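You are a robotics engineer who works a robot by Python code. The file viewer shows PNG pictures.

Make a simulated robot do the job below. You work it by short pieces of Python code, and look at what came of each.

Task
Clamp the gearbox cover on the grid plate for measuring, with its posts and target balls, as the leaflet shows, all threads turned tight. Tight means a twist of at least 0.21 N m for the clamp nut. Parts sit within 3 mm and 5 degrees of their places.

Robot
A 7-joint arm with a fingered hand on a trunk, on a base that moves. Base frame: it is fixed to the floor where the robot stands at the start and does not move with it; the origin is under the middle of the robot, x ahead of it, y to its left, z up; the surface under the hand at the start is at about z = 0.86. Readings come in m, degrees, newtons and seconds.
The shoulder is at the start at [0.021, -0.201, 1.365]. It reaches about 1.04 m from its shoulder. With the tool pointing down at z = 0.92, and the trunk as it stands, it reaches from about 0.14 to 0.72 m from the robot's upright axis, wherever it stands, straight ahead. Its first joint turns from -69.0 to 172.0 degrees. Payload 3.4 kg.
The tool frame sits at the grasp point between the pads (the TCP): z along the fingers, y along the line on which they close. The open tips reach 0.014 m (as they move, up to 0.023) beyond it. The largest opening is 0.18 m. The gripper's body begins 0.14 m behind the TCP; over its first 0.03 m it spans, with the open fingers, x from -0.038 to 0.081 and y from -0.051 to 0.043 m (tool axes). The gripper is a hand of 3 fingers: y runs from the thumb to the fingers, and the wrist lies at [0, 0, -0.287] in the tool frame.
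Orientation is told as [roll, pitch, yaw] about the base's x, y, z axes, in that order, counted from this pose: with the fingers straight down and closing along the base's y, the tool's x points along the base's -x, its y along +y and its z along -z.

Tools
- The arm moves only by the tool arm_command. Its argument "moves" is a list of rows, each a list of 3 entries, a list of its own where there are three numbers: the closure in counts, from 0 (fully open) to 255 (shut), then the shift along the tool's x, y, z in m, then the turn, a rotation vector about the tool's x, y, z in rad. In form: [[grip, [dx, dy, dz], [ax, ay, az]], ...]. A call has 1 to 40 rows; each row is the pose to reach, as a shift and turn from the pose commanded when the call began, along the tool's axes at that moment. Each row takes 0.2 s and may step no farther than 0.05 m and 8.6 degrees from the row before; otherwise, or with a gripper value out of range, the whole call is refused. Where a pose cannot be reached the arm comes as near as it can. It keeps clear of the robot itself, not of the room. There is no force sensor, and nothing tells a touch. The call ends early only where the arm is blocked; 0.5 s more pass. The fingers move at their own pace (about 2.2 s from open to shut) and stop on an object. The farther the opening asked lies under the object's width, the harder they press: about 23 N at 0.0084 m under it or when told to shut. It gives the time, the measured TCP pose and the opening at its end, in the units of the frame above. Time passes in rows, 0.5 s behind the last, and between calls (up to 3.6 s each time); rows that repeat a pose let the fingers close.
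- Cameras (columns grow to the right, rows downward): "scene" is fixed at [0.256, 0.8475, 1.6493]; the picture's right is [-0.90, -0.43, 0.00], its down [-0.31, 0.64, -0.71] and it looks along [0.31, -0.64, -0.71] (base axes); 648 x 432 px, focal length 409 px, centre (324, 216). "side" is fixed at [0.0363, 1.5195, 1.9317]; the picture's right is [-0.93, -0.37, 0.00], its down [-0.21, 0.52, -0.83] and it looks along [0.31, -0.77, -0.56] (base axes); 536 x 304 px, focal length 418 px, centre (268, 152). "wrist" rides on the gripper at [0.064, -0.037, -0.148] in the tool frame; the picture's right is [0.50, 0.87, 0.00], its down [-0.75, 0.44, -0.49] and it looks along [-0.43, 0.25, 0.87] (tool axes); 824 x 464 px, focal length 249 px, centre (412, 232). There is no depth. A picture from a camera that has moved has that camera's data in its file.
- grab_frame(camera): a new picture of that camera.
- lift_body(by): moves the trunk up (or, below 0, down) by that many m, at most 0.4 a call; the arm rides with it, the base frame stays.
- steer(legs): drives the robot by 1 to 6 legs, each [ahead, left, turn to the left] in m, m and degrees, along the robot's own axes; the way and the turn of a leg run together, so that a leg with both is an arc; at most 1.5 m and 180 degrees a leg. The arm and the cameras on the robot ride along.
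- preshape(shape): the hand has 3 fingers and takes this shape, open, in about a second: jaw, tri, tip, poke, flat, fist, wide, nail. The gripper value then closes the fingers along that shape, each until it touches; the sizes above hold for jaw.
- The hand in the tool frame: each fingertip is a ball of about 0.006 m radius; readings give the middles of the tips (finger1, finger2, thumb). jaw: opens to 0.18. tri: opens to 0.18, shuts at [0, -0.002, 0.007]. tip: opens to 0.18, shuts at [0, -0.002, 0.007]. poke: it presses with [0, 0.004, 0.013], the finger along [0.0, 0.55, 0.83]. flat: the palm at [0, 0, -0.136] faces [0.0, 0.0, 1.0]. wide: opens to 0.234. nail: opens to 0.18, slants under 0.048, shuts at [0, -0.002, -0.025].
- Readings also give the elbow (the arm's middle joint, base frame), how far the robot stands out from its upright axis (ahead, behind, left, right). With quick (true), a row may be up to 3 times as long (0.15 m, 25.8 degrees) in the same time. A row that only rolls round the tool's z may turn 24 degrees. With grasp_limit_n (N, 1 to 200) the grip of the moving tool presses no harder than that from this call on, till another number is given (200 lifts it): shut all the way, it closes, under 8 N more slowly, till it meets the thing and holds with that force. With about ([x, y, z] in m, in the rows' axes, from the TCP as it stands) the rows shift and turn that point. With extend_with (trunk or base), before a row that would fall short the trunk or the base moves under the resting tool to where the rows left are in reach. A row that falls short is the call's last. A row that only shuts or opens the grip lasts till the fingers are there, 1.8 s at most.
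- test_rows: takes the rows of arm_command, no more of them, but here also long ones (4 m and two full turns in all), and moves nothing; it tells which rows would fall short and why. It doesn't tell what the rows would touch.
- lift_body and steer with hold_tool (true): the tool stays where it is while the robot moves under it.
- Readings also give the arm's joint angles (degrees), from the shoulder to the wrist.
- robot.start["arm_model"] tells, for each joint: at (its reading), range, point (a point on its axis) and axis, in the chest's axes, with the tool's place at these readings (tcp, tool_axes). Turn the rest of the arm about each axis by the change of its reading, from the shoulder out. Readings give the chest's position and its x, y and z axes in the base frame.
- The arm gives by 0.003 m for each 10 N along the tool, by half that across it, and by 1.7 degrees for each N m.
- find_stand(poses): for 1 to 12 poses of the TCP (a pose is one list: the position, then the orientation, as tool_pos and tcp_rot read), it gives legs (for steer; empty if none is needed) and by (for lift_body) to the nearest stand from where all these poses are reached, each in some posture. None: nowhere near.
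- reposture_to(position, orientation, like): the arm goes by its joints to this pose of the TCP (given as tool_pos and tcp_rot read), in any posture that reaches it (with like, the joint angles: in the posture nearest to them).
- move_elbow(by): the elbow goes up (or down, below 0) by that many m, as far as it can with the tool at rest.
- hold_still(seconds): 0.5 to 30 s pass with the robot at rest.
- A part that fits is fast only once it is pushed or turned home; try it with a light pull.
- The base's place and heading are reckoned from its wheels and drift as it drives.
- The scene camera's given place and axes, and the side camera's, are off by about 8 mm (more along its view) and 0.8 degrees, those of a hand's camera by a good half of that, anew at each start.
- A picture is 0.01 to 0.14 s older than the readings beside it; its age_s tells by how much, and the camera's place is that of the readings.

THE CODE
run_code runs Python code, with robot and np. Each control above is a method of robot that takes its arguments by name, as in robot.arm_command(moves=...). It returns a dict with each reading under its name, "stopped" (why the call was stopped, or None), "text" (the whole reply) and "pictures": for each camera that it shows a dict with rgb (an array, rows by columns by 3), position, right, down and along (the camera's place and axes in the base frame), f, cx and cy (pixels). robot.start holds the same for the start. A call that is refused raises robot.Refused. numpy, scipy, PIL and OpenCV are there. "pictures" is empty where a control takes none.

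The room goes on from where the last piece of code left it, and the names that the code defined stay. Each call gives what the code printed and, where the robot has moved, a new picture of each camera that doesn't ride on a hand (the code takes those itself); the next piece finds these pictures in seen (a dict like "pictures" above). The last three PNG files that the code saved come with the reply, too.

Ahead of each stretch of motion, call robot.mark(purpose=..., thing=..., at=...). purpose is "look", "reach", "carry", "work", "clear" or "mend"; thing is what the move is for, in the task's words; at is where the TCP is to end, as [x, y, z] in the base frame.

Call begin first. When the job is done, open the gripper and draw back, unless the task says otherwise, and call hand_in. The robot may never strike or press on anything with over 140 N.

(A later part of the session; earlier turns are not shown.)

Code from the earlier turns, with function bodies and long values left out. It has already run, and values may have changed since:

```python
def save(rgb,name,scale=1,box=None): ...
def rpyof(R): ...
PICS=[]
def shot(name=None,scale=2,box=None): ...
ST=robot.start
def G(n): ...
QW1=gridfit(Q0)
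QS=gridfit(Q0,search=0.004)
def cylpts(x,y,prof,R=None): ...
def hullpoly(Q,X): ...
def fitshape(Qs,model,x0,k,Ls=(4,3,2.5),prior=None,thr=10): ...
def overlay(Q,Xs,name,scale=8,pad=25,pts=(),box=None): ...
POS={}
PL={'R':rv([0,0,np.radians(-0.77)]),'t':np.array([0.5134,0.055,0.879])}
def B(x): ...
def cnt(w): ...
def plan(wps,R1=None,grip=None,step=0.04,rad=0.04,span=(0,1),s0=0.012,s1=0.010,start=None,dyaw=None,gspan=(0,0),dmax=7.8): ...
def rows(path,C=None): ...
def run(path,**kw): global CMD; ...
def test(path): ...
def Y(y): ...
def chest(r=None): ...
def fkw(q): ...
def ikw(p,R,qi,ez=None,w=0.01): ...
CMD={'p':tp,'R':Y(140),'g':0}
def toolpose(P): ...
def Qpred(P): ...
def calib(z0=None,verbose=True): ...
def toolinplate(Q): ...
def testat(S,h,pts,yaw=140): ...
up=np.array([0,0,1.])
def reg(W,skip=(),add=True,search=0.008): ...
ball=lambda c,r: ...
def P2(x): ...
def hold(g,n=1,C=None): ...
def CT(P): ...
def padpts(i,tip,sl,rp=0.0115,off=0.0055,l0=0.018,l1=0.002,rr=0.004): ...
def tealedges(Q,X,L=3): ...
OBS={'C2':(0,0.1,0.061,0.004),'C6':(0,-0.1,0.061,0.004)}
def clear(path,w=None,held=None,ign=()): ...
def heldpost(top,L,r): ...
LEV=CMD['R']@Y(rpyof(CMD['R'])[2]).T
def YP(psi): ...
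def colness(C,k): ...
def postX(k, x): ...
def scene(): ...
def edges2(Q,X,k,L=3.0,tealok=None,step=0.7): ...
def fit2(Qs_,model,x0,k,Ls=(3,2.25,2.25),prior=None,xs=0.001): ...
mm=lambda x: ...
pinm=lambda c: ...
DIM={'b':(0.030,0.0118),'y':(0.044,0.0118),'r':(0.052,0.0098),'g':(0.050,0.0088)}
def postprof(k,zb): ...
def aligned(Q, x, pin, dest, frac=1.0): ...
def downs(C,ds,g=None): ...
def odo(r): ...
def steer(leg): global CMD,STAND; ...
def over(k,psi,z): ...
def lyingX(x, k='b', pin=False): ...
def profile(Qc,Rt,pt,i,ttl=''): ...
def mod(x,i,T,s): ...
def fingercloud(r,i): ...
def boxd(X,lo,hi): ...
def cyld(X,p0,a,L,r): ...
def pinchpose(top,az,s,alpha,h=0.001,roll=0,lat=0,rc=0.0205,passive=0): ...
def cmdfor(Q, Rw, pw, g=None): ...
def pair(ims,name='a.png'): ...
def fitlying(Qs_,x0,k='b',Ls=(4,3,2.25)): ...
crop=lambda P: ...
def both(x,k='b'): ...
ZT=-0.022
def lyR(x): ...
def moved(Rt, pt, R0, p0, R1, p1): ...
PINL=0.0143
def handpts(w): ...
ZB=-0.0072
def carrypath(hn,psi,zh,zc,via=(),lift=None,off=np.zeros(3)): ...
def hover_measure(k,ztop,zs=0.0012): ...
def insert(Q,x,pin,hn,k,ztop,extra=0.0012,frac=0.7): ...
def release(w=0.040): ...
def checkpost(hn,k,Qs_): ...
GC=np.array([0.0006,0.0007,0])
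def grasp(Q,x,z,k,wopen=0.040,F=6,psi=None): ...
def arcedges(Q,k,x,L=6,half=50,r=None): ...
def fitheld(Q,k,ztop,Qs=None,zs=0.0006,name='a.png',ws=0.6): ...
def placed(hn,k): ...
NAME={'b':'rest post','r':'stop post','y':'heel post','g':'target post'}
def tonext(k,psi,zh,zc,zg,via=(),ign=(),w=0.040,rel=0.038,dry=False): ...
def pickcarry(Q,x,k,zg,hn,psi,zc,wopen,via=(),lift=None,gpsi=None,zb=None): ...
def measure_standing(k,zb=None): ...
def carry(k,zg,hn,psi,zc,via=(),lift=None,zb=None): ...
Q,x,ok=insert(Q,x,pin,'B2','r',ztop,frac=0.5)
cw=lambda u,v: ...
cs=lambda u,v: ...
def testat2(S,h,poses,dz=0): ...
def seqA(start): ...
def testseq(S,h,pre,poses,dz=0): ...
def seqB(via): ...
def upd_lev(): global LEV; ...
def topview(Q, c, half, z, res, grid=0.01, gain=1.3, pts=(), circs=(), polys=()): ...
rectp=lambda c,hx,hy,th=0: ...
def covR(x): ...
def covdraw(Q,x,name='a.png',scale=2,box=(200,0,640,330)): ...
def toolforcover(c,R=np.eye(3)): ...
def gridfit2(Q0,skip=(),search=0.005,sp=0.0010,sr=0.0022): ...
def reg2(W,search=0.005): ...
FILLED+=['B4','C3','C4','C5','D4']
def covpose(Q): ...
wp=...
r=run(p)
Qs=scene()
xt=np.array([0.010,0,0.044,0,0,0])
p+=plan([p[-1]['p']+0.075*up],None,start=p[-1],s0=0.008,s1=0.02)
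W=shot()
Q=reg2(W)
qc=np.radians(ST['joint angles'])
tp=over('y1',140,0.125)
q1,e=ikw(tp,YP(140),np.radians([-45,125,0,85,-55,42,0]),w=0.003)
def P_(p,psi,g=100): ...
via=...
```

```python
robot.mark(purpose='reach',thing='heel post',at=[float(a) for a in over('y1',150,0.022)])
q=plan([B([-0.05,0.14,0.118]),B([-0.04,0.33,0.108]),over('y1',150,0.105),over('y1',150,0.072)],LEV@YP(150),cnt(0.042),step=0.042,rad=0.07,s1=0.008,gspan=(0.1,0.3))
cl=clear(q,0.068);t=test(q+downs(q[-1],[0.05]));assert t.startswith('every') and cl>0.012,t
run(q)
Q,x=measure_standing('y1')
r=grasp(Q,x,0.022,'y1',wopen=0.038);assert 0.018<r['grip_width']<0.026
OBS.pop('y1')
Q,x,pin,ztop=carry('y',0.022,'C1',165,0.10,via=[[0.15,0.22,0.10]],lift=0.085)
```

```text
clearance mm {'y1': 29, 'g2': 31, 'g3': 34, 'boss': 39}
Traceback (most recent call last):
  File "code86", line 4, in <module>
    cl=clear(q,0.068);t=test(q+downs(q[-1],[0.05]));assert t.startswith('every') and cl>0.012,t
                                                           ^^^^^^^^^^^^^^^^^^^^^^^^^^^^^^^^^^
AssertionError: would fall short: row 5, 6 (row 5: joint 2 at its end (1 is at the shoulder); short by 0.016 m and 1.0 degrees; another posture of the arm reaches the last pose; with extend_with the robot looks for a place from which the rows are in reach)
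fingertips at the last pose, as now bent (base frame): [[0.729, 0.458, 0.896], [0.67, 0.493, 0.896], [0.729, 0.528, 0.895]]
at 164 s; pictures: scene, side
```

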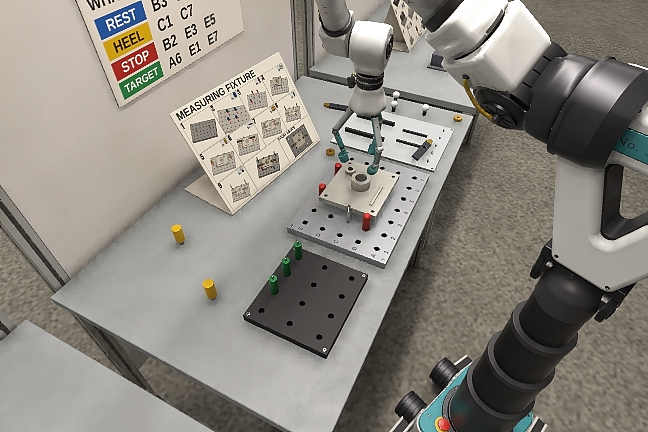

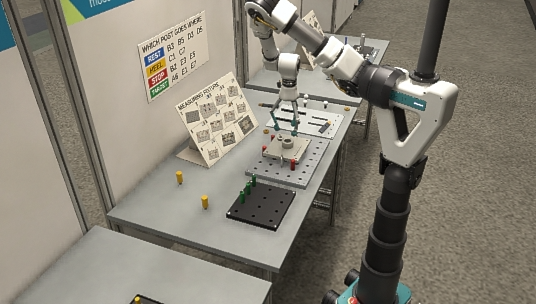

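```python
q=plan([B([-0.07,0.12,0.108]),B([-0.07,0.28,0.092]),B([0.04,0.43,0.10]),over('y1',150,0.10),over('y1',150,0.072)],LEV@YP(150),cnt(0.042),step=0.042,rad=0.06,s1=0.008,gspan=(0.1,0.3))
cl=clear(q,0.068);t=test(q+downs(q[-1],[0.05]));assert t.startswith('every') and cl>0.012,t
r=run(q);assert not r['stopped'] and np.linalg.norm(np.array(r['tool_pos'])-CMD['p'])<0.006
Q,x=measure_standing('y1')
r=grasp(Q,x,0.022,'y1',wopen=0.038);assert 0.018<r['grip_width']<0.026
OBS.pop('y1')
def hover_measure(k,ztop,zs=0.0012):
    W=shot();Q=reg2(W);x,pin=fitheld(Q,k,ztop,scene(),zs=zs);return Q,x,pin
Q,x,pin,ztop=carry('y',0.022,'C1',165,0.10,via=[[0.15,0.22,0.10]],lift=0.085)
```

```text
clearance mm {'g3': 23, 'y1': 29, 'B2': 36, 'boss': 36}
Traceback (most recent call last):
  File "code87", line 3, in <module>
    cl=clear(q,0.068);t=test(q+downs(q[-1],[0.05]));assert t.startswith('every') and cl>0.012,t
                                                           ^^^^^^^^^^^^^^^^^^^^^^^^^^^^^^^^^^
AssertionError: would fall short: row 8, 9, 10 (row 8: joint 2, 4 at its end (1 is at the shoulder); short by 0.01 m and 1.0 degrees; another posture of the arm reaches the last pose; with extend_with the robot looks for a place from which the rows are in reach)
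fingertips at the last pose, as now bent (base frame): [[0.729, 0.458, 0.896], [0.67, 0.493, 0.896], [0.729, 0.528, 0.895]]
at 164 s; pictures: scene, side
```

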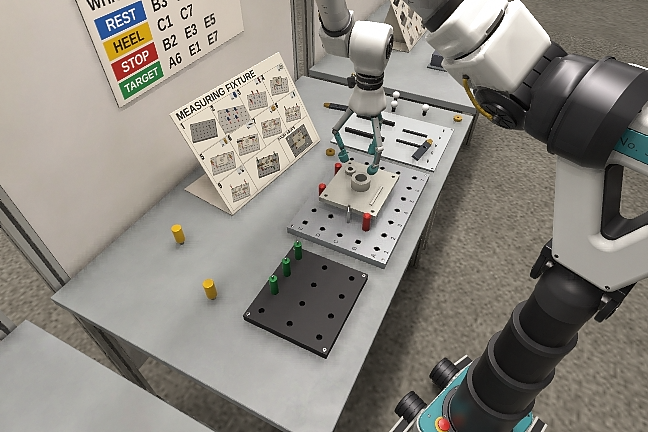

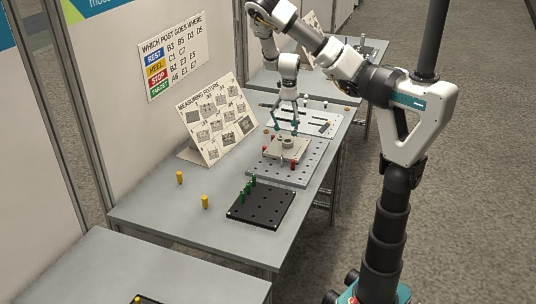

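```python
def mkq(x1,z1,psi=150): return plan([B([x1,0.11,z1]),B([x1+0.01,0.33,z1]),over('y1',psi,0.105),over('y1',psi,0.072)],LEV@YP(psi),cnt(0.042),step=0.042,rad=0.06,s1=0.008,gspan=(0.1,0.3))
for z1 in (0.09,0.098,0.106):
    o=[]
    for x1 in (-0.075,-0.06,-0.045,-0.03,-0.015):
        q=mkq(x1,z1);t=test(q+downs(q[-1],[0.05]));o.append('ok' if t.startswith('every') else t[t.find('(row')+1:t.find('(row')+22])
    print(z1,o)
clear(mkq(-0.045,0.094),0.068)
```

```text
0.09 ['row 8: joint 2, 4 at ', 'ok', 'ok', 'row 6: joint 2 at its', 'row 6: joint 2 at its']
0.098 ['row 8: joint 2, 4 at ', 'row 8: joint 2, 4 at ', 'ok', 'row 6: joint 2 at its', 'row 6: joint 2 at its']
0.106 ['row 7: joint 2, 4 at ', 'row 8: joint 2, 4 at ', 'ok', 'row 6: joint 2 at its', 'row 5: joint 2 at its']
clearance mm {'g2': 22, 'boss': 24, 'g3': 24, 'B2': 24}
at 164 s; pictures: scene, side
```

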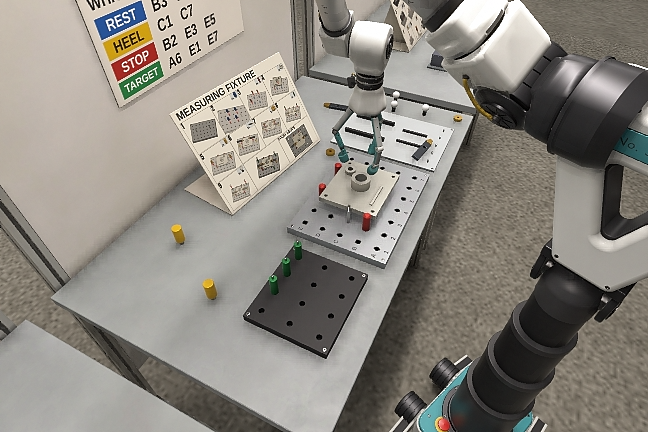

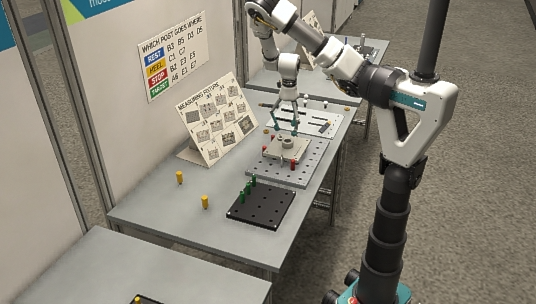

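```python
q=mkq(-0.049,0.096);cl=clear(q,0.068);t=test(q+downs(q[-1],[0.05]));assert t.startswith('every') and cl>0.012,t
r=run(q);assert not r['stopped'] and np.linalg.norm(np.array(r['tool_pos'])-CMD['p'])<0.006
Q,x=measure_standing('y1')
```

```text
clearance mm {'g2': 23, 'boss': 26, 'B2': 26, 'g3': 26}
t 169.0 pos [0.7092, 0.4941, 0.9554] rot [0.1, 0.3, 149.6] w 0.0428 q [-45.4, 119.9, 0.0, 84.6, -56.4, 47.3, 1.4] stopped None
  rows 17 read-cmd mm [0.2 0.7 0.6] deg [-0.22  0.25 -0.29]
y1 seen at [184.0284 435.3552] known [184.5 434.4] 0.287 [166] tool [184.6104 435.3037  72.5603] [  0.13   0.22 149.92]
Traceback (most recent call last):
  File "code89", line 4, in <module>
    Q,x=measure_standing('y1')
        ~~~~~~~~~~~~~~~~^^^^^^
  File "code67", line 8, in measure_standing
    assert e<0.25 and n[0]>100 and np.linalg.norm(x-POS[k])<0.005
           ^^^^^^^^^^^^^^^^^^^^^^^^^^^^^^^^^^^^^^^^^^^^^^^^^^^^^^
AssertionError
at 169 s; pictures: scene, side, b.png
```

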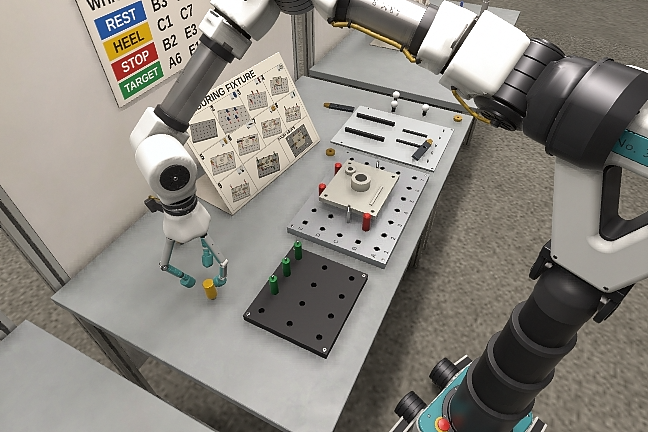

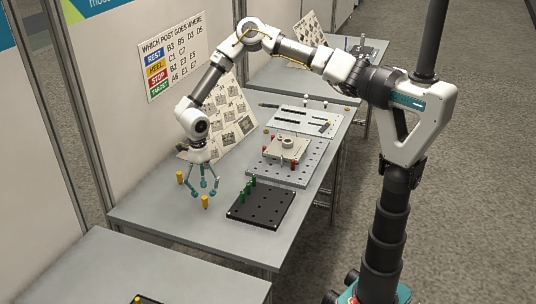

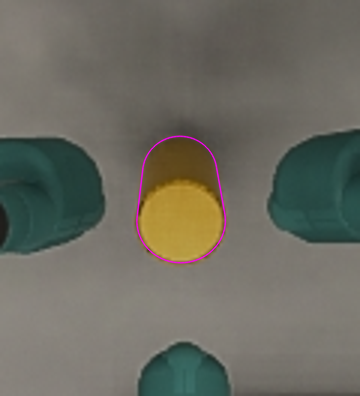

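```python
W=PICS[-1];Q=Qpred(W)
xx,e,n=fit2([QS,QW1,Q],mm,[*POS['y1'],ZB+0.044,ZB,0.0118,0.0005],'y');print(xx*1000,e,n)
xx,e,n=fit2([Q],lambda x:mm([x[0],x[1],x[2],ZB,x[3],0.0005]),[*POS['y1'],ZB+0.044,0.0118],'y');print(xx*1000,e,n)
DIM['y']=(0.044,0.0116)
x,e,n=fit2([Q],lambda x:cylpts(x[0],x[1],postprof('y',ZB)),POS['y1'],'y');print(x,e,n)
r=grasp(Q,x,0.022,'y1',wopen=0.038);assert 0.018<r['grip_width']<0.026
OBS.pop('y1')
def hover_measure(k,ztop,zs=0.0012):
    W=shot();Q=reg2(W);x,pin=fitheld(Q,k,ztop,scene(),zs=zs);return Q,x,pin
Q,x,pin,ztop=carry('y',0.022,'C1',165,0.10,via=[[0.15,0.22,0.10]],lift=0.085)
```

```text
[183.9468 435.3196  36.6202  -8.6281  11.3377   0.    ] 0.172 [79, 88, 163]
[184.282  435.4042  38.1215  11.2884] 0.155 [163]
[0.184  0.4354] 0.126 [164]
clearance mm {'g3': 75, 'g2': 120, 'y2': 133, 'g1': 170}
t 171.7 pos [0.709, 0.4936, 0.9024] rot [-0.1, -0.4, 149.5] w 0.02 q [-55.7, 120.1, 4.2, 81.6, -54.2, 41.8, -0.3] stopped None
  rows 7 read-cmd mm [ 0.8 -0.9 -1.8] deg [ 0.09  0.64 -0.39]
[[0.0167, 0.0097, 0.0073], [-0.0139, 0.0072, 0.0069], [0.0, -0.0129, 0.0069]]
clearance mm {'C2': 20, 'B2': 23, 'g1': 44, 'g2': 62}
every row is in reach
t 175.8 pos [0.5216, 0.21, 0.9347] rot [0.1, -0.1, 164.5] w 0.0211 q [-8.1, 128.1, -64.3, 129.0, -92.5, 12.1, 10.7] stopped None
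  rows 14 read-cmd mm [-1.  -0.1 -0.4] deg [-0.05  0.58 -0.39]
[[0.0159, 0.0088, 0.0056], [-0.0133, 0.0079, 0.0061], [-0.0001, -0.0143, 0.0072]]
holes ['A1', 'A2', 'E1'] rms 0.08 shift mm [0.3 0.3 0.1]
tool in plate mm [ -1.05 151.09  52.4 ] cmd [ -0.4  150.83  52.5 ] rpy [  0.07  -0.24 164.91]
held: bottom [  0.51 148.61  26.43] tilt deg [1.57 0.37] pin end [  0.42 149.    12.14] res 0.16 129 29 26 pin in tool [ 2.13  1.59 40.26] z0 23.2
at 176 s; pictures: scene, side, a.png
```

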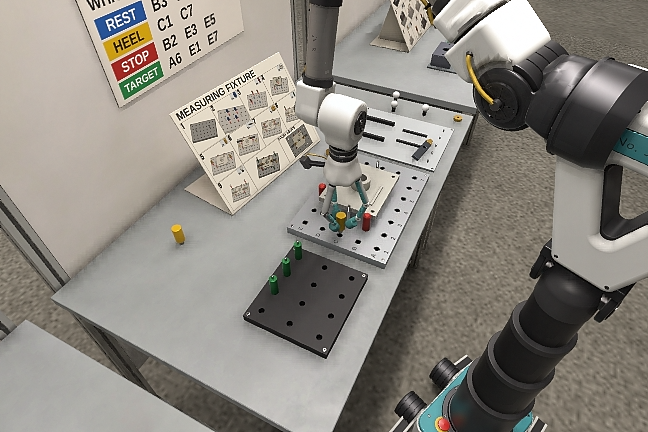

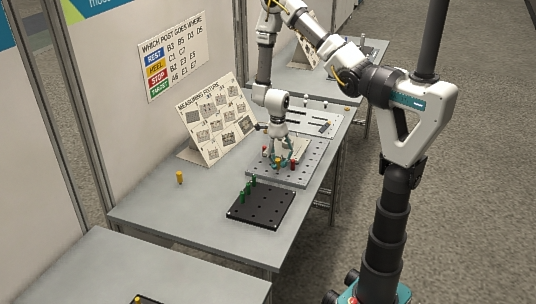

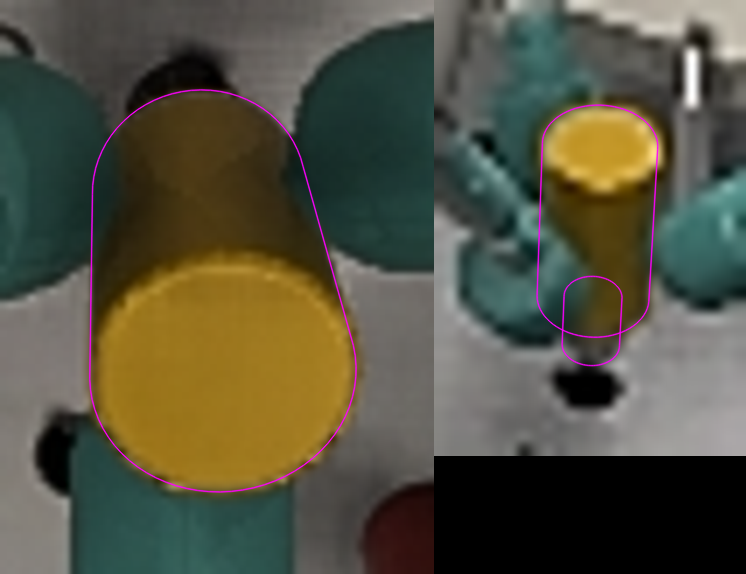

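```python
def insert(Q,x,pin,hn,k,ztop,extra=0.0015,frac=0.7):
    A=aligned(Q,x,pin,G(hn)+0.0035*up,frac);D=0.0035+PINL+extra
    p=[A]+downs(A,[0.0015,0.004,0.007,0.011,0.015,D-0.001,D]);t=test(p);assert t.startswith('every'),t
    r=run(p)
    W=shot();FILLED.append(hn);Q=reg2(W);FILLED.remove(hn);x,pin=fitheld(Q,k,ztop,scene(),zs=0.002,name=None)
    Rt,pt=toolinplate(Q);zb=(pt+Rt@up*(ztop+DIM[k][0]))[2]
    return Q,x,(abs(x[2])<0.003 and zb<0.002 and np.linalg.norm(x[:2]-G(hn)[:2])<0.002)
def measure_standing(k,zb=None):
    zb=ZB if zb is None else zb
    W=shot();Q=Qpred(W)
    x,e,n=fit2([Q],lambda x:cylpts(x[0],x[1],postprof(k[0],zb)),POS[k],k[0],Ls=(6,4,2.5,2.25))
    Rt,pt=toolinplate(Q);print(k,'seen at',x*1000,'known',POS[k]*1000,e,n,'tool',pt*1000,np.round(rpyof(Rt),2))
    overlay(Q,[cylpts(*x,postprof(k[0],zb))],'b.png',3,45)
    assert e<0.35 and n[0]>100 and np.linalg.norm(x-POS[k])<0.005
    return Q,x
ztop=-0.0172;x,pin=fitheld(Q,'y',ztop,scene(),zs=0.0008,name=None)
Q,x,ok=insert(Q,x,pin,'C1','y',ztop);assert ok
placed('C1','y')
tonext('y2',140,0.072,0.10,0.022,ign=['C1'],rel=0.038,w=0.042,dry=True)
tonext('y2',140,0.072,0.10,0.022,ign=['C1'],rel=0.038,w=0.042)
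Q,x=measure_standing('y2')
```

```text
held: bottom [  0.51 148.6   26.45] tilt deg [1.55 0.38] pin end [  0.42 148.99  12.15] res 0.16 129 29 26 pin in tool [ 2.13  1.6  40.24] z0 25.6
t 177.8 pos [0.5217, 0.2132, 0.9073] rot [1.2, 0.6, 164.5] w 0.0215 q [-7.7, 122.2, -60.1, 127.9, -105.0, 19.3, 24.0] stopped None
  rows 8 read-cmd mm [-0.3  1.3  0.2] deg [-0.2   0.45 -0.41]
holes ['A1', 'A2', 'E1'] rms 0.07 shift mm [-0.4  0.2  0.2]
tool in plate mm [ -1.99 153.32  25.13] cmd [ -1.   152.61  24.49] rpy [  1.24   0.68 164.93]
held: bottom [ -0.16 150.13  -0.33] tilt deg [ 0.38 -0.26] pin end [ -0.1  150.22 -14.63] res 0.14 130 27 25 pin in tool [ 2.17  1.64 39.83] z0 -1.63
clearance mm {'B2': 19, 'C2': 21, 'y2': 21, 'g1': 35}
every row is in reach
clearance mm {'B2': 19, 'C2': 21, 'y2': 21, 'g1': 35}
every row is in reach
t 179.2 pos [0.5195, 0.2126, 0.9067] rot [1.2, 0.5, 164.6] w 0.0403 q [-7.7, 121.9, -60.1, 127.8, -105.2, 19.5, 24.2] stopped None
  rows 2 read-cmd mm [-2.5  0.7 -0.9] deg [-0.18  0.55 -0.31]
t 183.3 pos [0.8813, 0.3944, 0.9514] rot [0.1, 0.1, 139.9] w 0.0445 q [-58.0, 111.7, 4.4, 52.8, -41.1, 57.9, -22.0] stopped None
  rows 14 read-cmd mm [-0.2 -1.1 -3.3] deg [-0.12  0.45  0.01]
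y2 seen at [357.6859 338.6486] known [357.4 337.4] 0.179 [167] tool [357.3461 337.1731  69.1296] [  0.1    0.13 140.21]
at 183 s; pictures: scene, side, b.png
```

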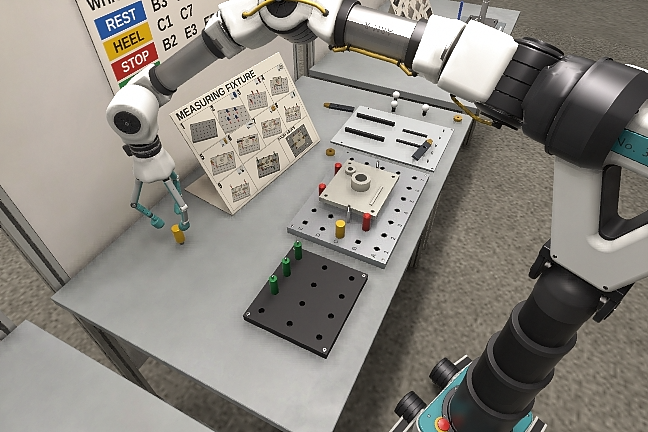

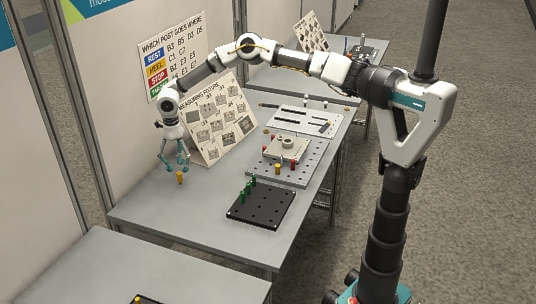

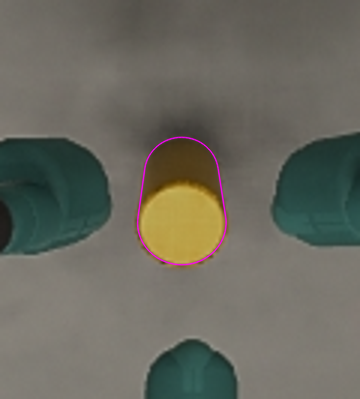

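```python
LB0=np.array([0.296,0.198,ZT]);LB1=np.array([0.234,-0.213,ZT]);lvv=np.array([0.5145,-0.0775,0.854])
LEAF=np.array([LB0+(LB1-LB0)*a+lvv*b for a in np.linspace(0,1,30) for b in np.linspace(0,0.30,22)])
from scipy.spatial import cKDTree
LT=cKDTree(LEAF)
def leafclear(path,w=0.05):
    H=handpts(w);return min((LT.query((q['p']+H[:,:3]@q['R'].T-PL['t'])@PL['R'])[0]-H[:,3]).min() for q in path)
r=grasp(Q,x,0.0225,'y2',wopen=0.040);assert 0.018<r['grip_width']<0.026
OBS.pop('y2');zg=P2(r['tool_pos'])[2];print(zg)
via=[[0.15,0.29,0.135]]
print('leaflet',leafclear(carrypath('C7',120,0.05,0.135,via=via,lift=0.08)))
Q,x,pin,ztop=carry('y',0.0215,'C7',120,0.135,via=via,lift=0.08)
```

```text
clearance mm {'g3': 218, 'g2': 220, 'g1': 235, 'C1': 337}
Traceback (most recent call last):
  File "code92", line 8, in <module>
    r=grasp(Q,x,0.0225,'y2',wopen=0.040);assert 0.018<r['grip_width']<0.026
  File "code63", line 7, in grasp
    c=clear(p,wopen+0.002,ign=[k]);t=test(p);assert c>0.007 and t.startswith('every'),t
                                                    ^^^^^^^^^^^^^^^^^^^^^^^^^^^^^^^^^
AssertionError: would fall short: row 4 (row 4: joint 1 at its end (1 is at the shoulder); short by 0.006 m and 0.0 degrees; another posture of the arm reaches the last pose; with extend_with the robot looks for a place from which the rows are in reach)
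fingertips at the last pose, as now bent (base frame): [[0.89, 0.371, 0.898], [0.855, 0.401, 0.898], [0.9, 0.418, 0.898]]
at 183 s; pictures: scene, side
```

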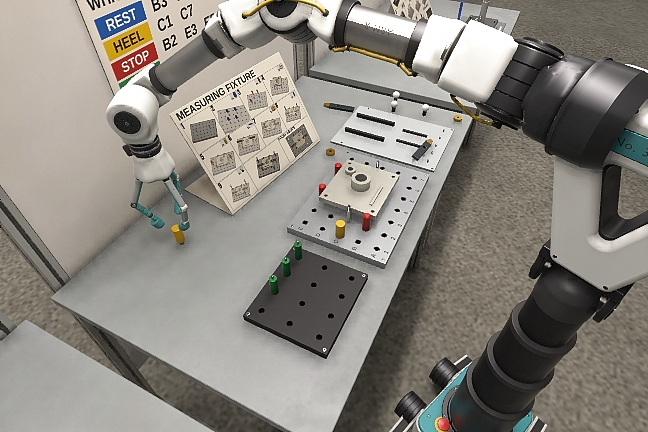

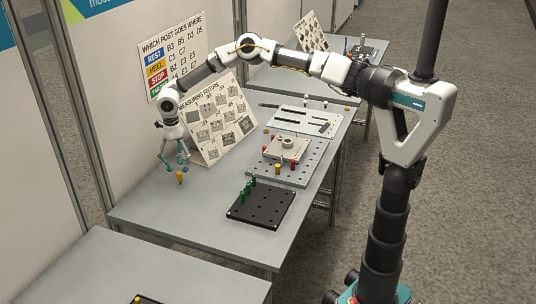

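```python
Rt,pt=toolinplate(Q);Rw=Y(rpyof(Rt)[2]);A=cmdfor(Q,Rw,np.array([x[0],x[1],0.0225])-Rw@GC)
for st in (0.012,0.008,0.005):
    p=plan([A['p']],A['R'],cnt(0.04),step=st,s0=st,s1=0.004,span=(0,0.45));print(st,len(p),test(p).split('\n')[0][:150])
qc=np.radians(ST['joint angles']);x0_,R0_,pts=fkw(qc);print(ST['elbow'])
for ez in (1.40,1.42,1.44):
    q1,e=ikw(x0_-0.047*up,R0_,qc,ez,w=0.002);print(ez,np.round(np.degrees(q1)),np.round(fkw(q1)[2][3],3))
```

```text
0.012 5 would fall short: row 5 (row 5: joint 1 at its end (1 is at the shoulder); short by 0.006 m and 0.0 degrees; another posture of the arm reaches the la
0.008 7 would fall short: row 7 (row 7: joint 1 at its end (1 is at the shoulder); short by 0.006 m and 0.0 degrees; another posture of the arm reaches the la
0.005 10 would fall short: row 10 (row 10: joint 1 at its end (1 is at the shoulder); short by 0.005 m and 0.0 degrees; another posture of the arm reaches the 
[0.6167, 0.2111, 1.414]
1.4 [-66. 119.  -9.  54. -16.  49. -32.] [0.615 0.254 1.407]
1.42 [-66. 124. -18.  56.  -3.  46. -39.] [0.611 0.279 1.418]
1.44 [-66. 126. -22.  58.   3.  45. -42.] [0.608 0.29  1.423]
at 183 s; pictures: scene, side
```

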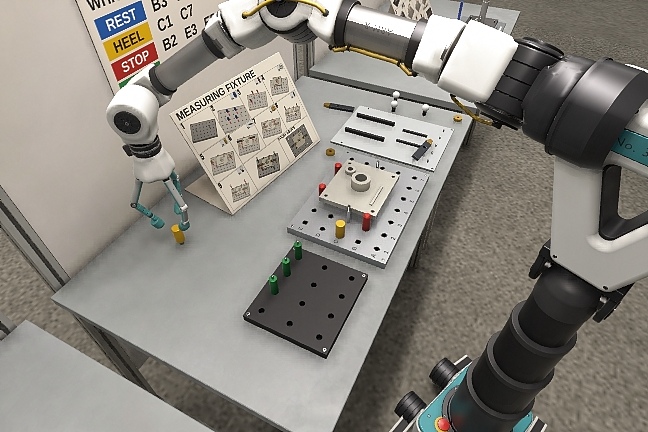

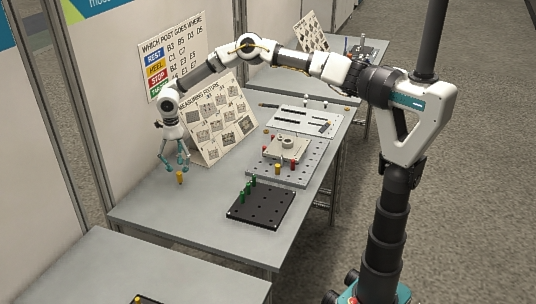

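```python
import inspect
print(x)
Rt,pt=toolinplate(Q)
for psi in (140,135,130,145,150):
  for z in (0.030,0.027,0.024):
    Rw=Y(psi);A=cmdfor(Q,Rw,np.array([x[0],x[1],z])-Rw@GC)
    p=plan([A['p']],A['R'],cnt(0.04),step=0.016,s0=0.014,s1=0.004,span=(0,0.45))
    print(psi,z,test(p).split('\n')[0][:160])
W=shot('a.png',2);save(scene()['rgb'],'b.png',2)
```

```text
[0.3577 0.3386]
140 0.03 every row is in reach
140 0.027 every row is in reach
140 0.024 would fall short: row 4 (row 4: joint 1 at its end (1 is at the shoulder); short by 0.004 m and 0.0 degrees; another posture of the arm reaches the last pose; w
135 0.03 every row is in reach
135 0.027 every row is in reach
135 0.024 would fall short: row 4 (row 4: joint 1 at its end (1 is at the shoulder); short by 0.005 m and 0.0 degrees; another posture of the arm reaches the last pose; w
130 0.03 every row is in reach
130 0.027 every row is in reach
130 0.024 would fall short: row 5 (row 5: joint 1 at its end (1 is at the shoulder); short by 0.005 m and 0.0 degrees; another posture of the arm reaches the last pose; w
145 0.03 every row is in reach
145 0.027 every row is in reach
145 0.024 would fall short: row 4 (row 4: joint 1 at its end (1 is at the shoulder); short by 0.004 m and 0.0 degrees; another posture of the arm reaches the last pose; w
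150 0.03 every row is in reach
150 0.027 every row is in reach
150 0.024 would fall short: row 5 (row 5: joint 1 at its end (1 is at the shoulder); short by 0.005 m and 0.0 degrees; another posture of the arm reaches the last pose; w
at 183 s; pictures: scene, side, a.png, b.png
```

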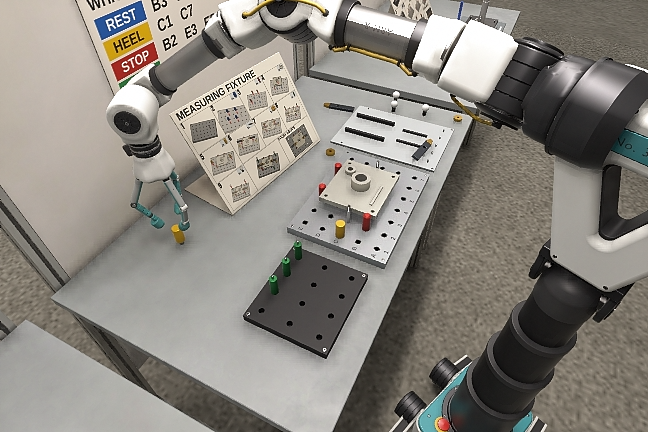

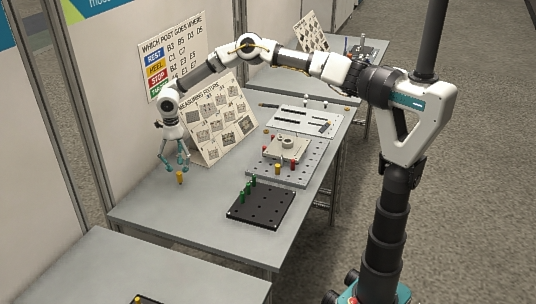

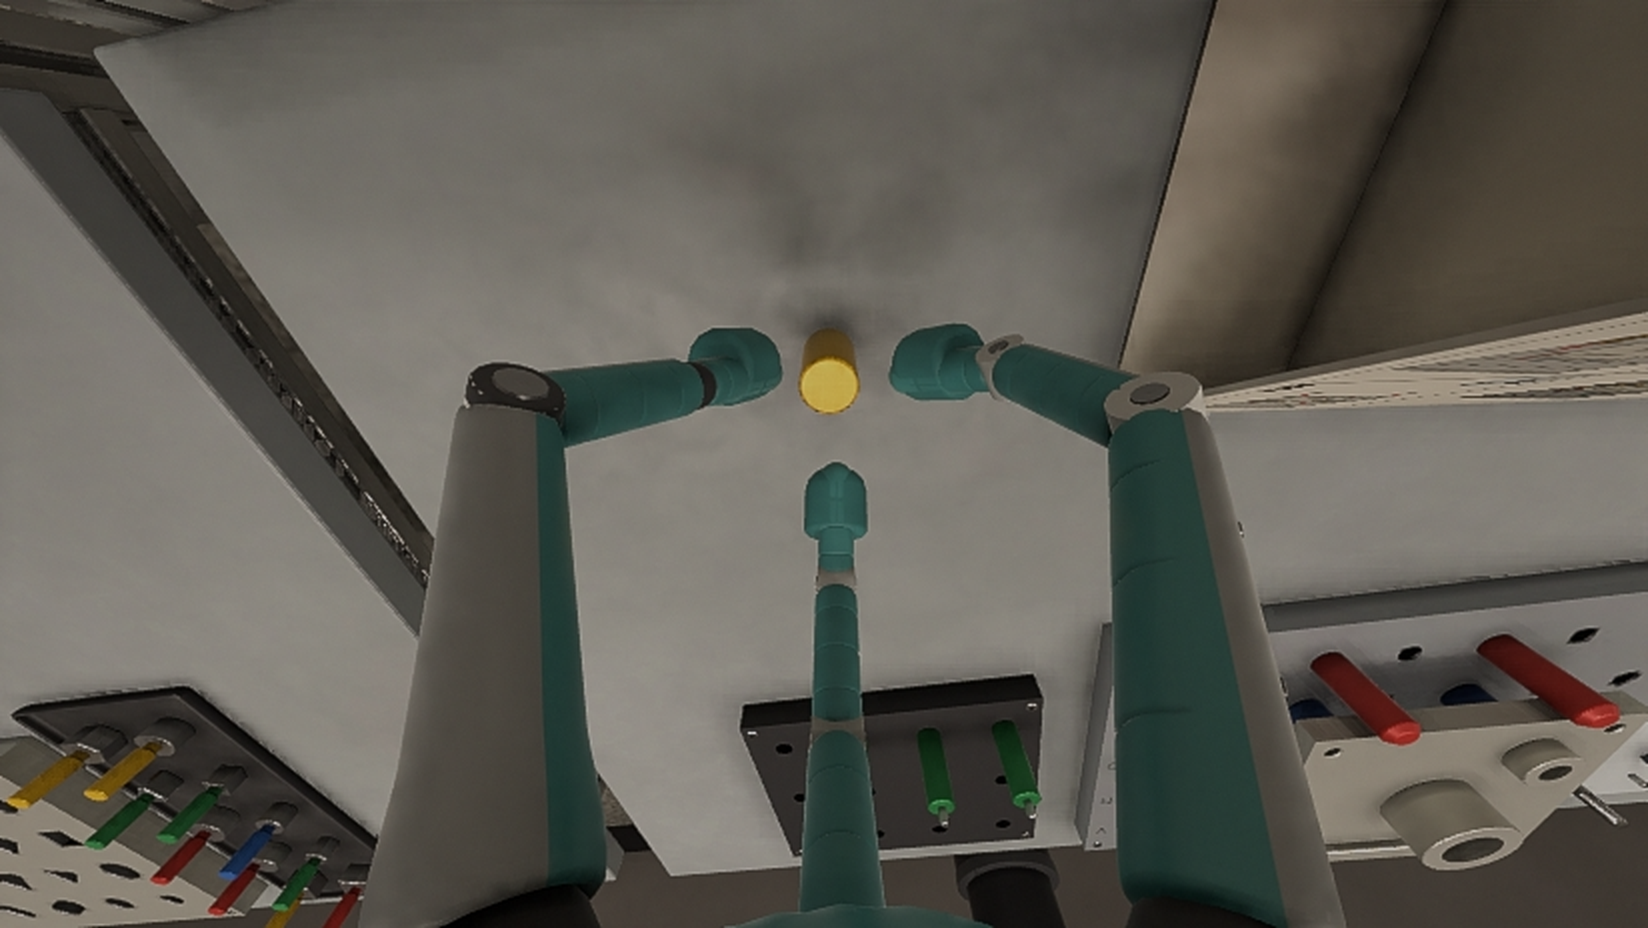

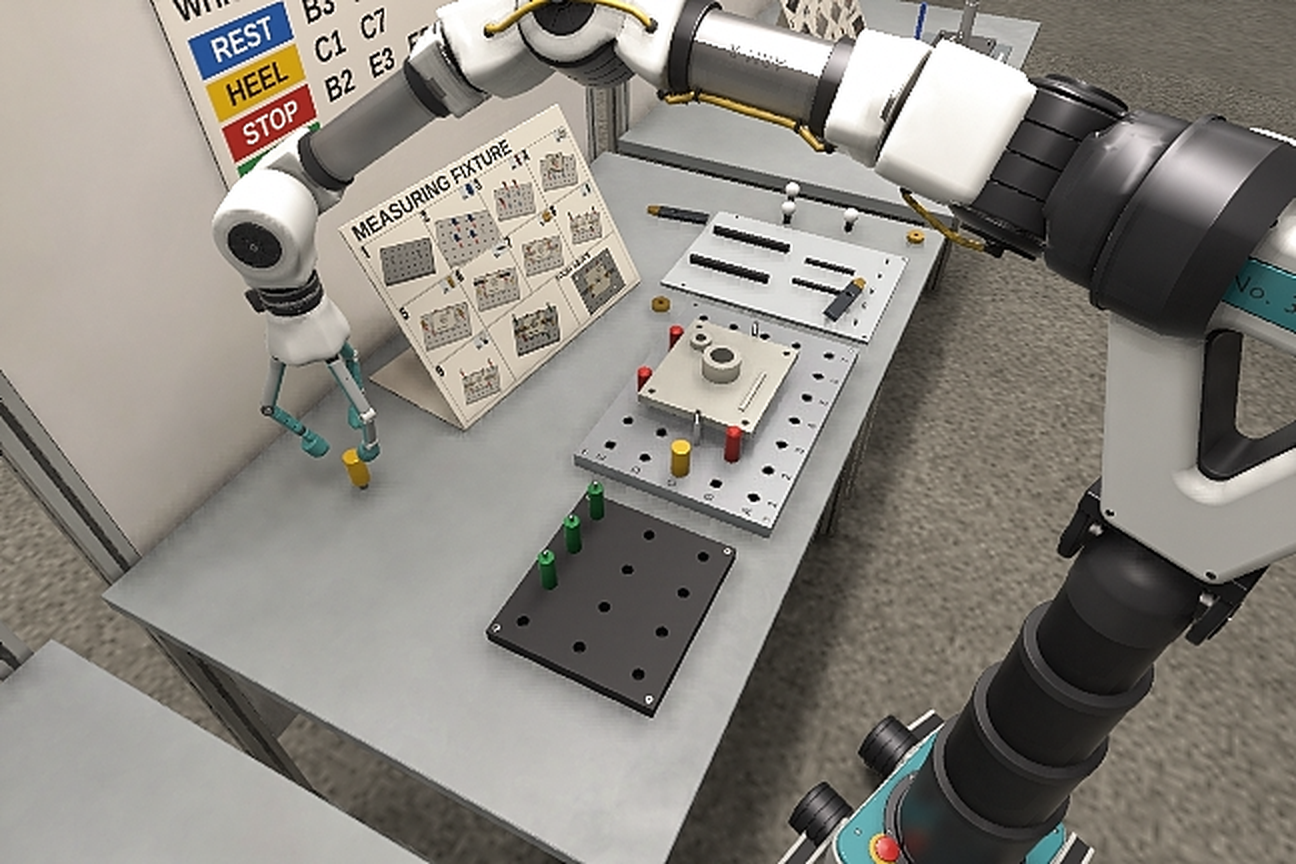

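```python
zg=0.0295
Rw=Y(140);A=cmdfor(Q,Rw,np.array([x[0],x[1],zg])-Rw@GC)
p=plan([A['p']],A['R'],cnt(0.04),step=0.016,s0=0.014,s1=0.004,span=(0,0.45))
print(clear(p,0.042,ign=['y2']),test(p))
robot.mark(purpose='reach',thing=NAME['y'],at=[float(a) for a in A['p']])
r=run(p);print(r['joint angles'])
Q,x=measure_standing('y2')
```

```text
clearance mm {'g3': 219, 'g2': 222, 'g1': 236, 'C1': 338}
0.21899290828104875 every row is in reach
fingertips at the last pose, as now bent (base frame): [[0.89, 0.371, 0.905], [0.855, 0.401, 0.905], [0.9, 0.418, 0.905]]
t 184.7 pos [0.8803, 0.3966, 0.9118] rot [-0.2, 0.0, 139.3] w 0.04 q [-64.1, 120.5, -12.1, 54.9, -13.8, 48.3, -33.0] stopped None
  rows 4 read-cmd mm [-1.5 -1.3 -3.3] deg [ 0.01  0.3  -0.38]
[-64.1, 120.5, -12.1, 54.9, -13.8, 48.3, -33.0]
y2 seen at [357.0676 337.5718] known [357.4 337.4] 0.232 [207] tool [355.967  339.0362  29.923 ] [ -0.09  -0.03 139.61]
at 185 s; pictures: scene, side, b.png
```

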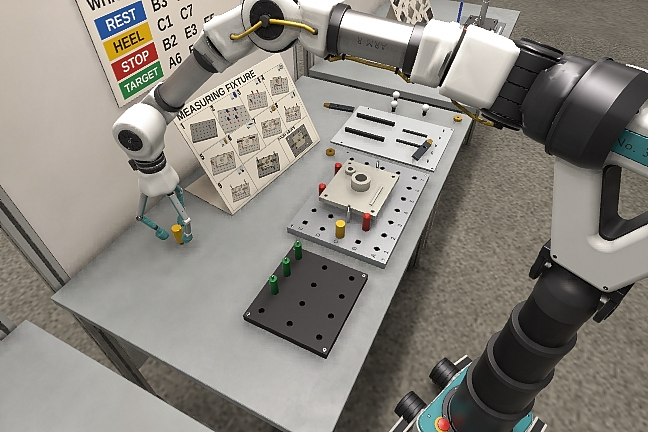

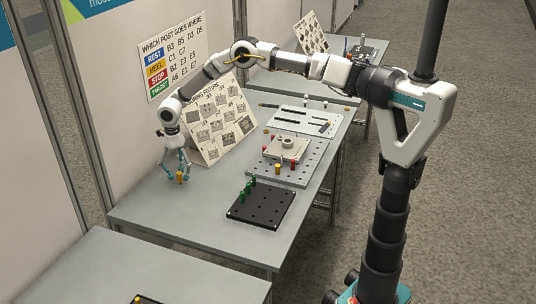

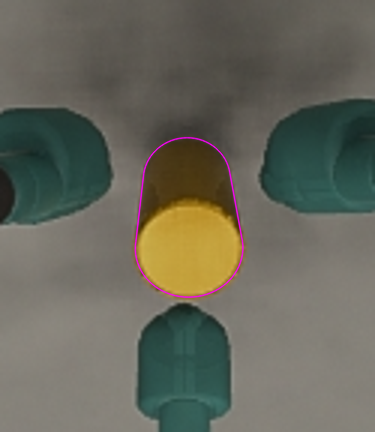

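```python
Rt,pt=toolinplate(Q);zg=pt[2]
A=cmdfor(Q,Rt,np.array([x[0],x[1],zg])-Rt@GC,g=255)
r=run([A],grasp_limit_n=6);print(r['fingertips'])
OBS.pop('y2')
h,rr=DIM['y'];ztop=zg-(ZB+h)
for psi in (120,100,140):
    p=carrypath('C7',psi,zg-ZB+PINL+0.009,0.135,lift=0.08,via=[[0.15,0.29,0.135]])
    print(psi,len(p),clear(p,2*rr,heldpost(ztop,h+PINL,rr)),leafclear(p),test(p+downs(p[-1],[0.025])).split('\n')[0])
W=shot('a.png',1)
```

```text
t 185.4 pos [0.8804, 0.3948, 0.9121] rot [-0.2, 0.0, 139.3] w 0.0223 q [-64.6, 122.5, -15.8, 55.7, -7.7, 47.4, -36.0] stopped None
  rows 1 read-cmd mm [-2.5 -2.5 -3. ] deg [ 0.01  0.3  -0.38]
[[0.0156, 0.0087, 0.0066], [-0.0158, 0.0087, 0.0069], [-0.0002, -0.0173, 0.0074]]
clearance mm {'boss': 9, 'C6': 19, 'small': 22, 'E3': 31}
120 21 0.008779594073585046 0.08124097674451333 every row is in reach
clearance mm {'boss': 9, 'C6': 16, 'small': 22, 'E3': 31}
100 21 0.008926966880164082 0.08124099077364724 every row is in reach
clearance mm {'boss': 9, 'C6': 16, 'small': 22, 'E3': 31}
140 21 0.008636563905890352 0.08124099362363328 every row is in reach
at 185 s; pictures: scene, side, a.png
```

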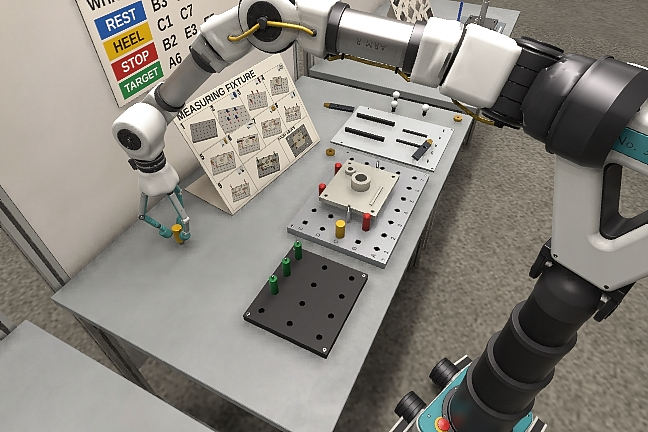

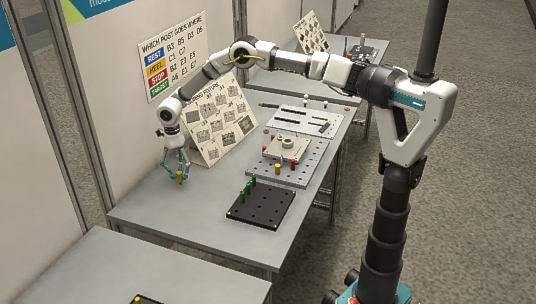

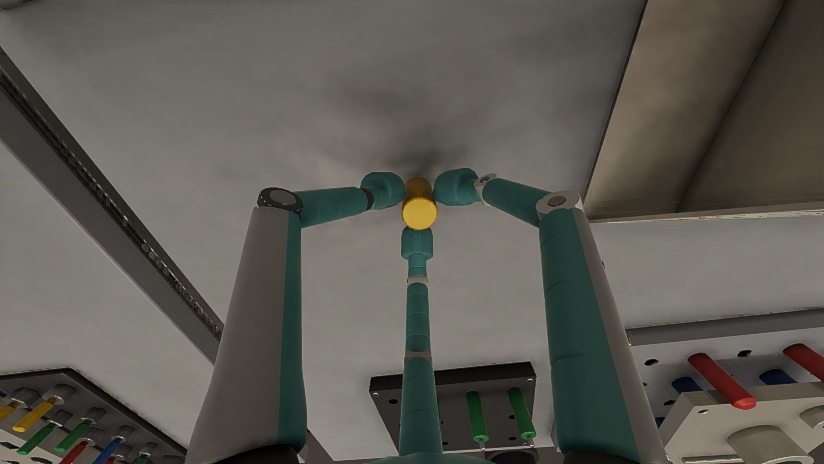

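```python
Q,x,pin,ztop=carry('y',zg,'C7',120,0.15,via=[[0.15,0.27,0.15]],lift=0.08)
save(PICS[-1]['rgb'],'b.png',2)
```

```text
clearance mm {'boss': 23, 'C6': 27, 'small': 37, 'E3': 44}
every row is in reach
t 191.0 pos [0.5197, -0.0876, 0.9419] rot [-0.1, -0.1, 119.7] w 0.0202 q [33.4, 138.7, -136.3, 120.9, 10.1, 7.9, -95.8] stopped None
  rows 21 read-cmd mm [-1.8  2.3 -0.9] deg [ 0.16  0.42 -0.19]
[[0.0138, 0.0076, 0.0067], [-0.0142, 0.0085, 0.0069], [-0.0002, -0.014, 0.0068]]
holes ['A7', 'D7', 'E7'] rms 0.07 shift mm [-0.9 -0.6 -1.2]
tool in plate mm [  -2.19 -148.13   58.48] cmd [   0.31 -149.13   60.42] rpy [ -0.09  -0.04 120.11]
held: bottom [  -2.5  -148.97   22.  ] tilt deg [1.39 0.27] pin end [  -2.57 -148.62    7.7 ] res 0.15 97 31 34 pin in tool [ 0.27  0.66 50.78] z0 21.35
at 191 s; pictures: scene, side, a.png, b.png
```

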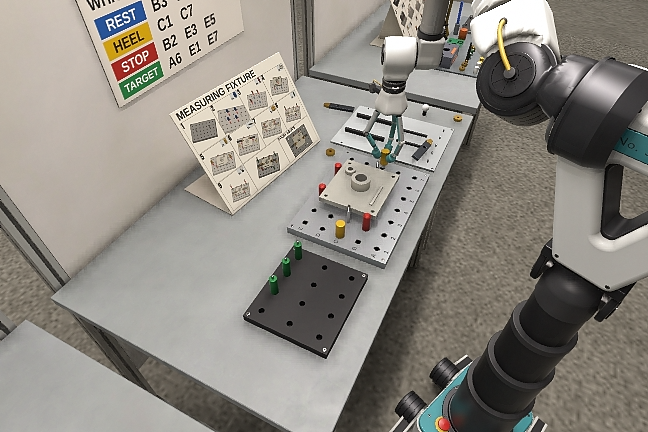

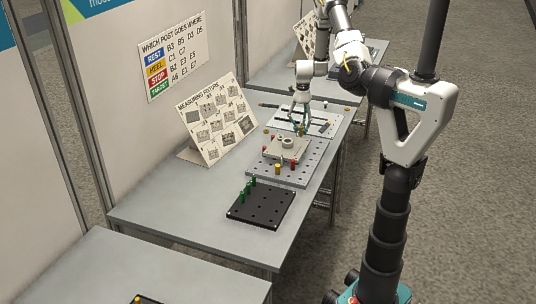

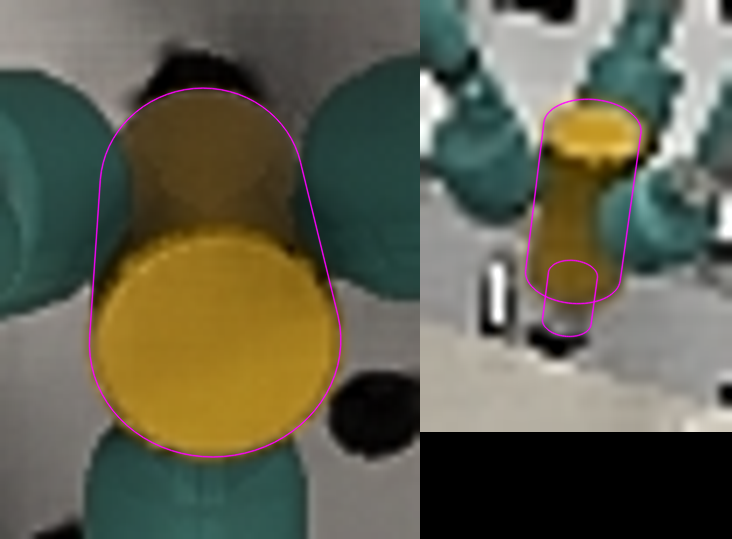

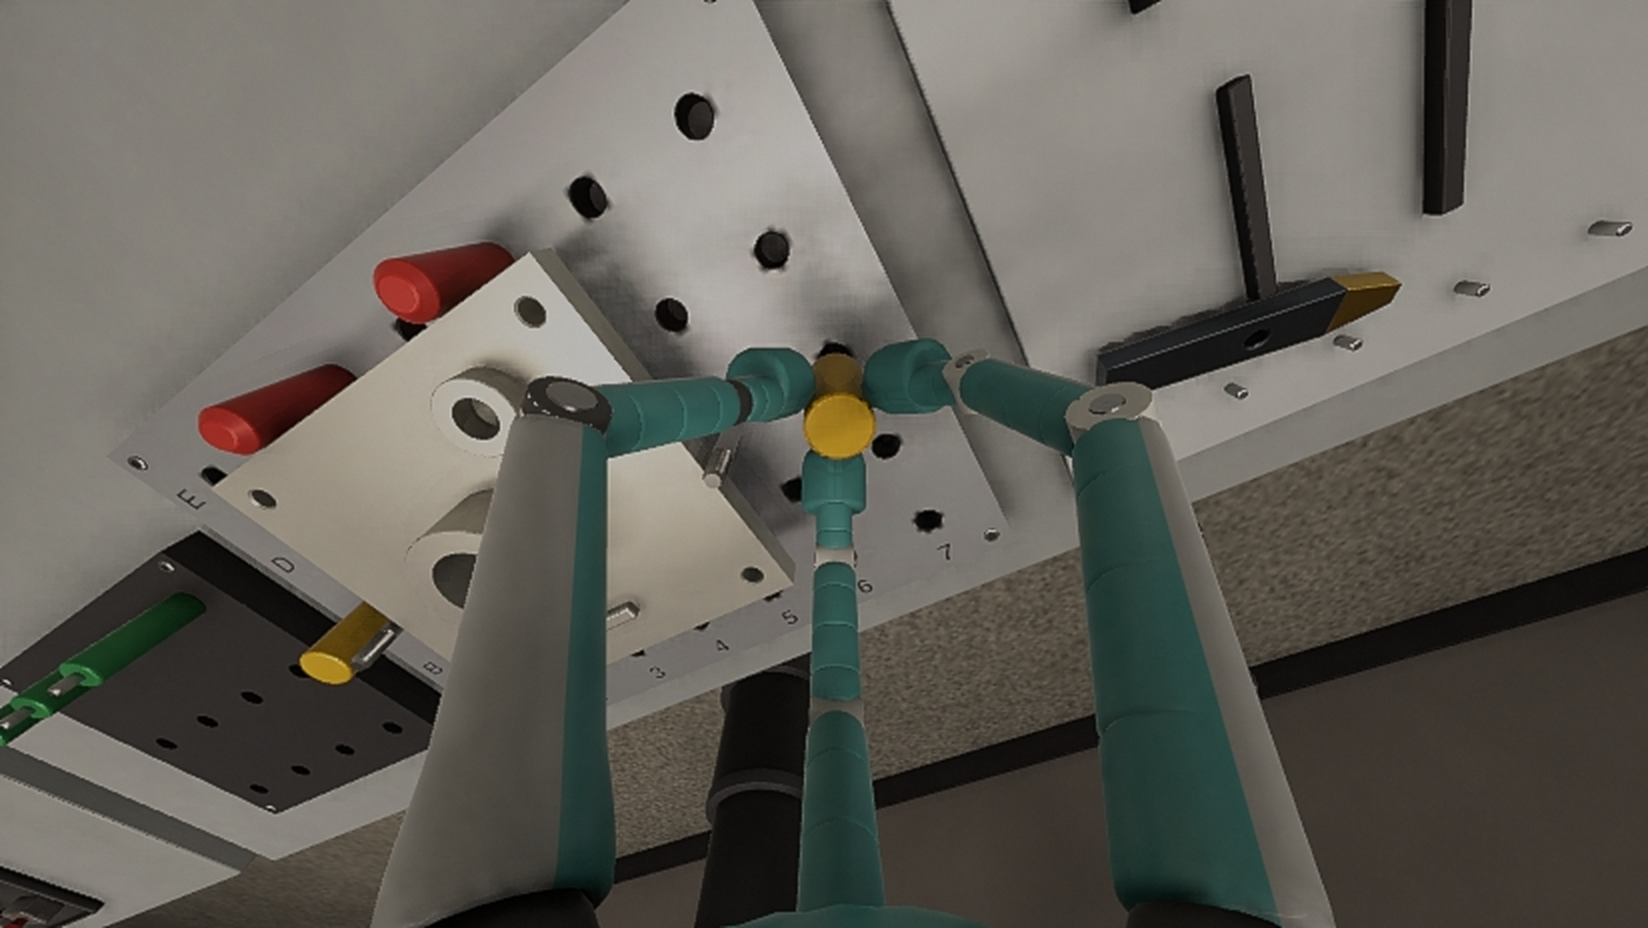

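```python
Q,x,ok=insert(Q,x,pin,'C7','y',ztop);print(ok)
save(PICS[-1]['rgb'],'b.png',2)
```

```text
t 192.8 pos [0.5216, -0.0891, 0.9194] rot [-0.1, 0.9, 119.6] w 0.0203 q [36.9, 136.6, -138.1, 120.0, 9.9, 4.5, -95.4] stopped None
  rows 8 read-cmd mm [-2.3  1.3  0.1] deg [ 0.27  0.11 -0.29]
holes ['A7', 'B7', 'D7', 'E7'] rms 0.11 shift mm [-0.5 -0.2 -1.3]
tool in plate mm [   0.2  -148.36   36.74] cmd [   2.71 -149.64   36.91] rpy [ -0.09   0.94 120.04]
held: bottom [   0.28 -150.14    1.62] tilt deg [0.02 0.34] pin end [   0.19 -150.13  -12.68] res 0.14 102 30 27 pin in tool [ 0.72  0.97 49.43] z0 -0.36
True
at 193 s; pictures: scene, side, b.png
```

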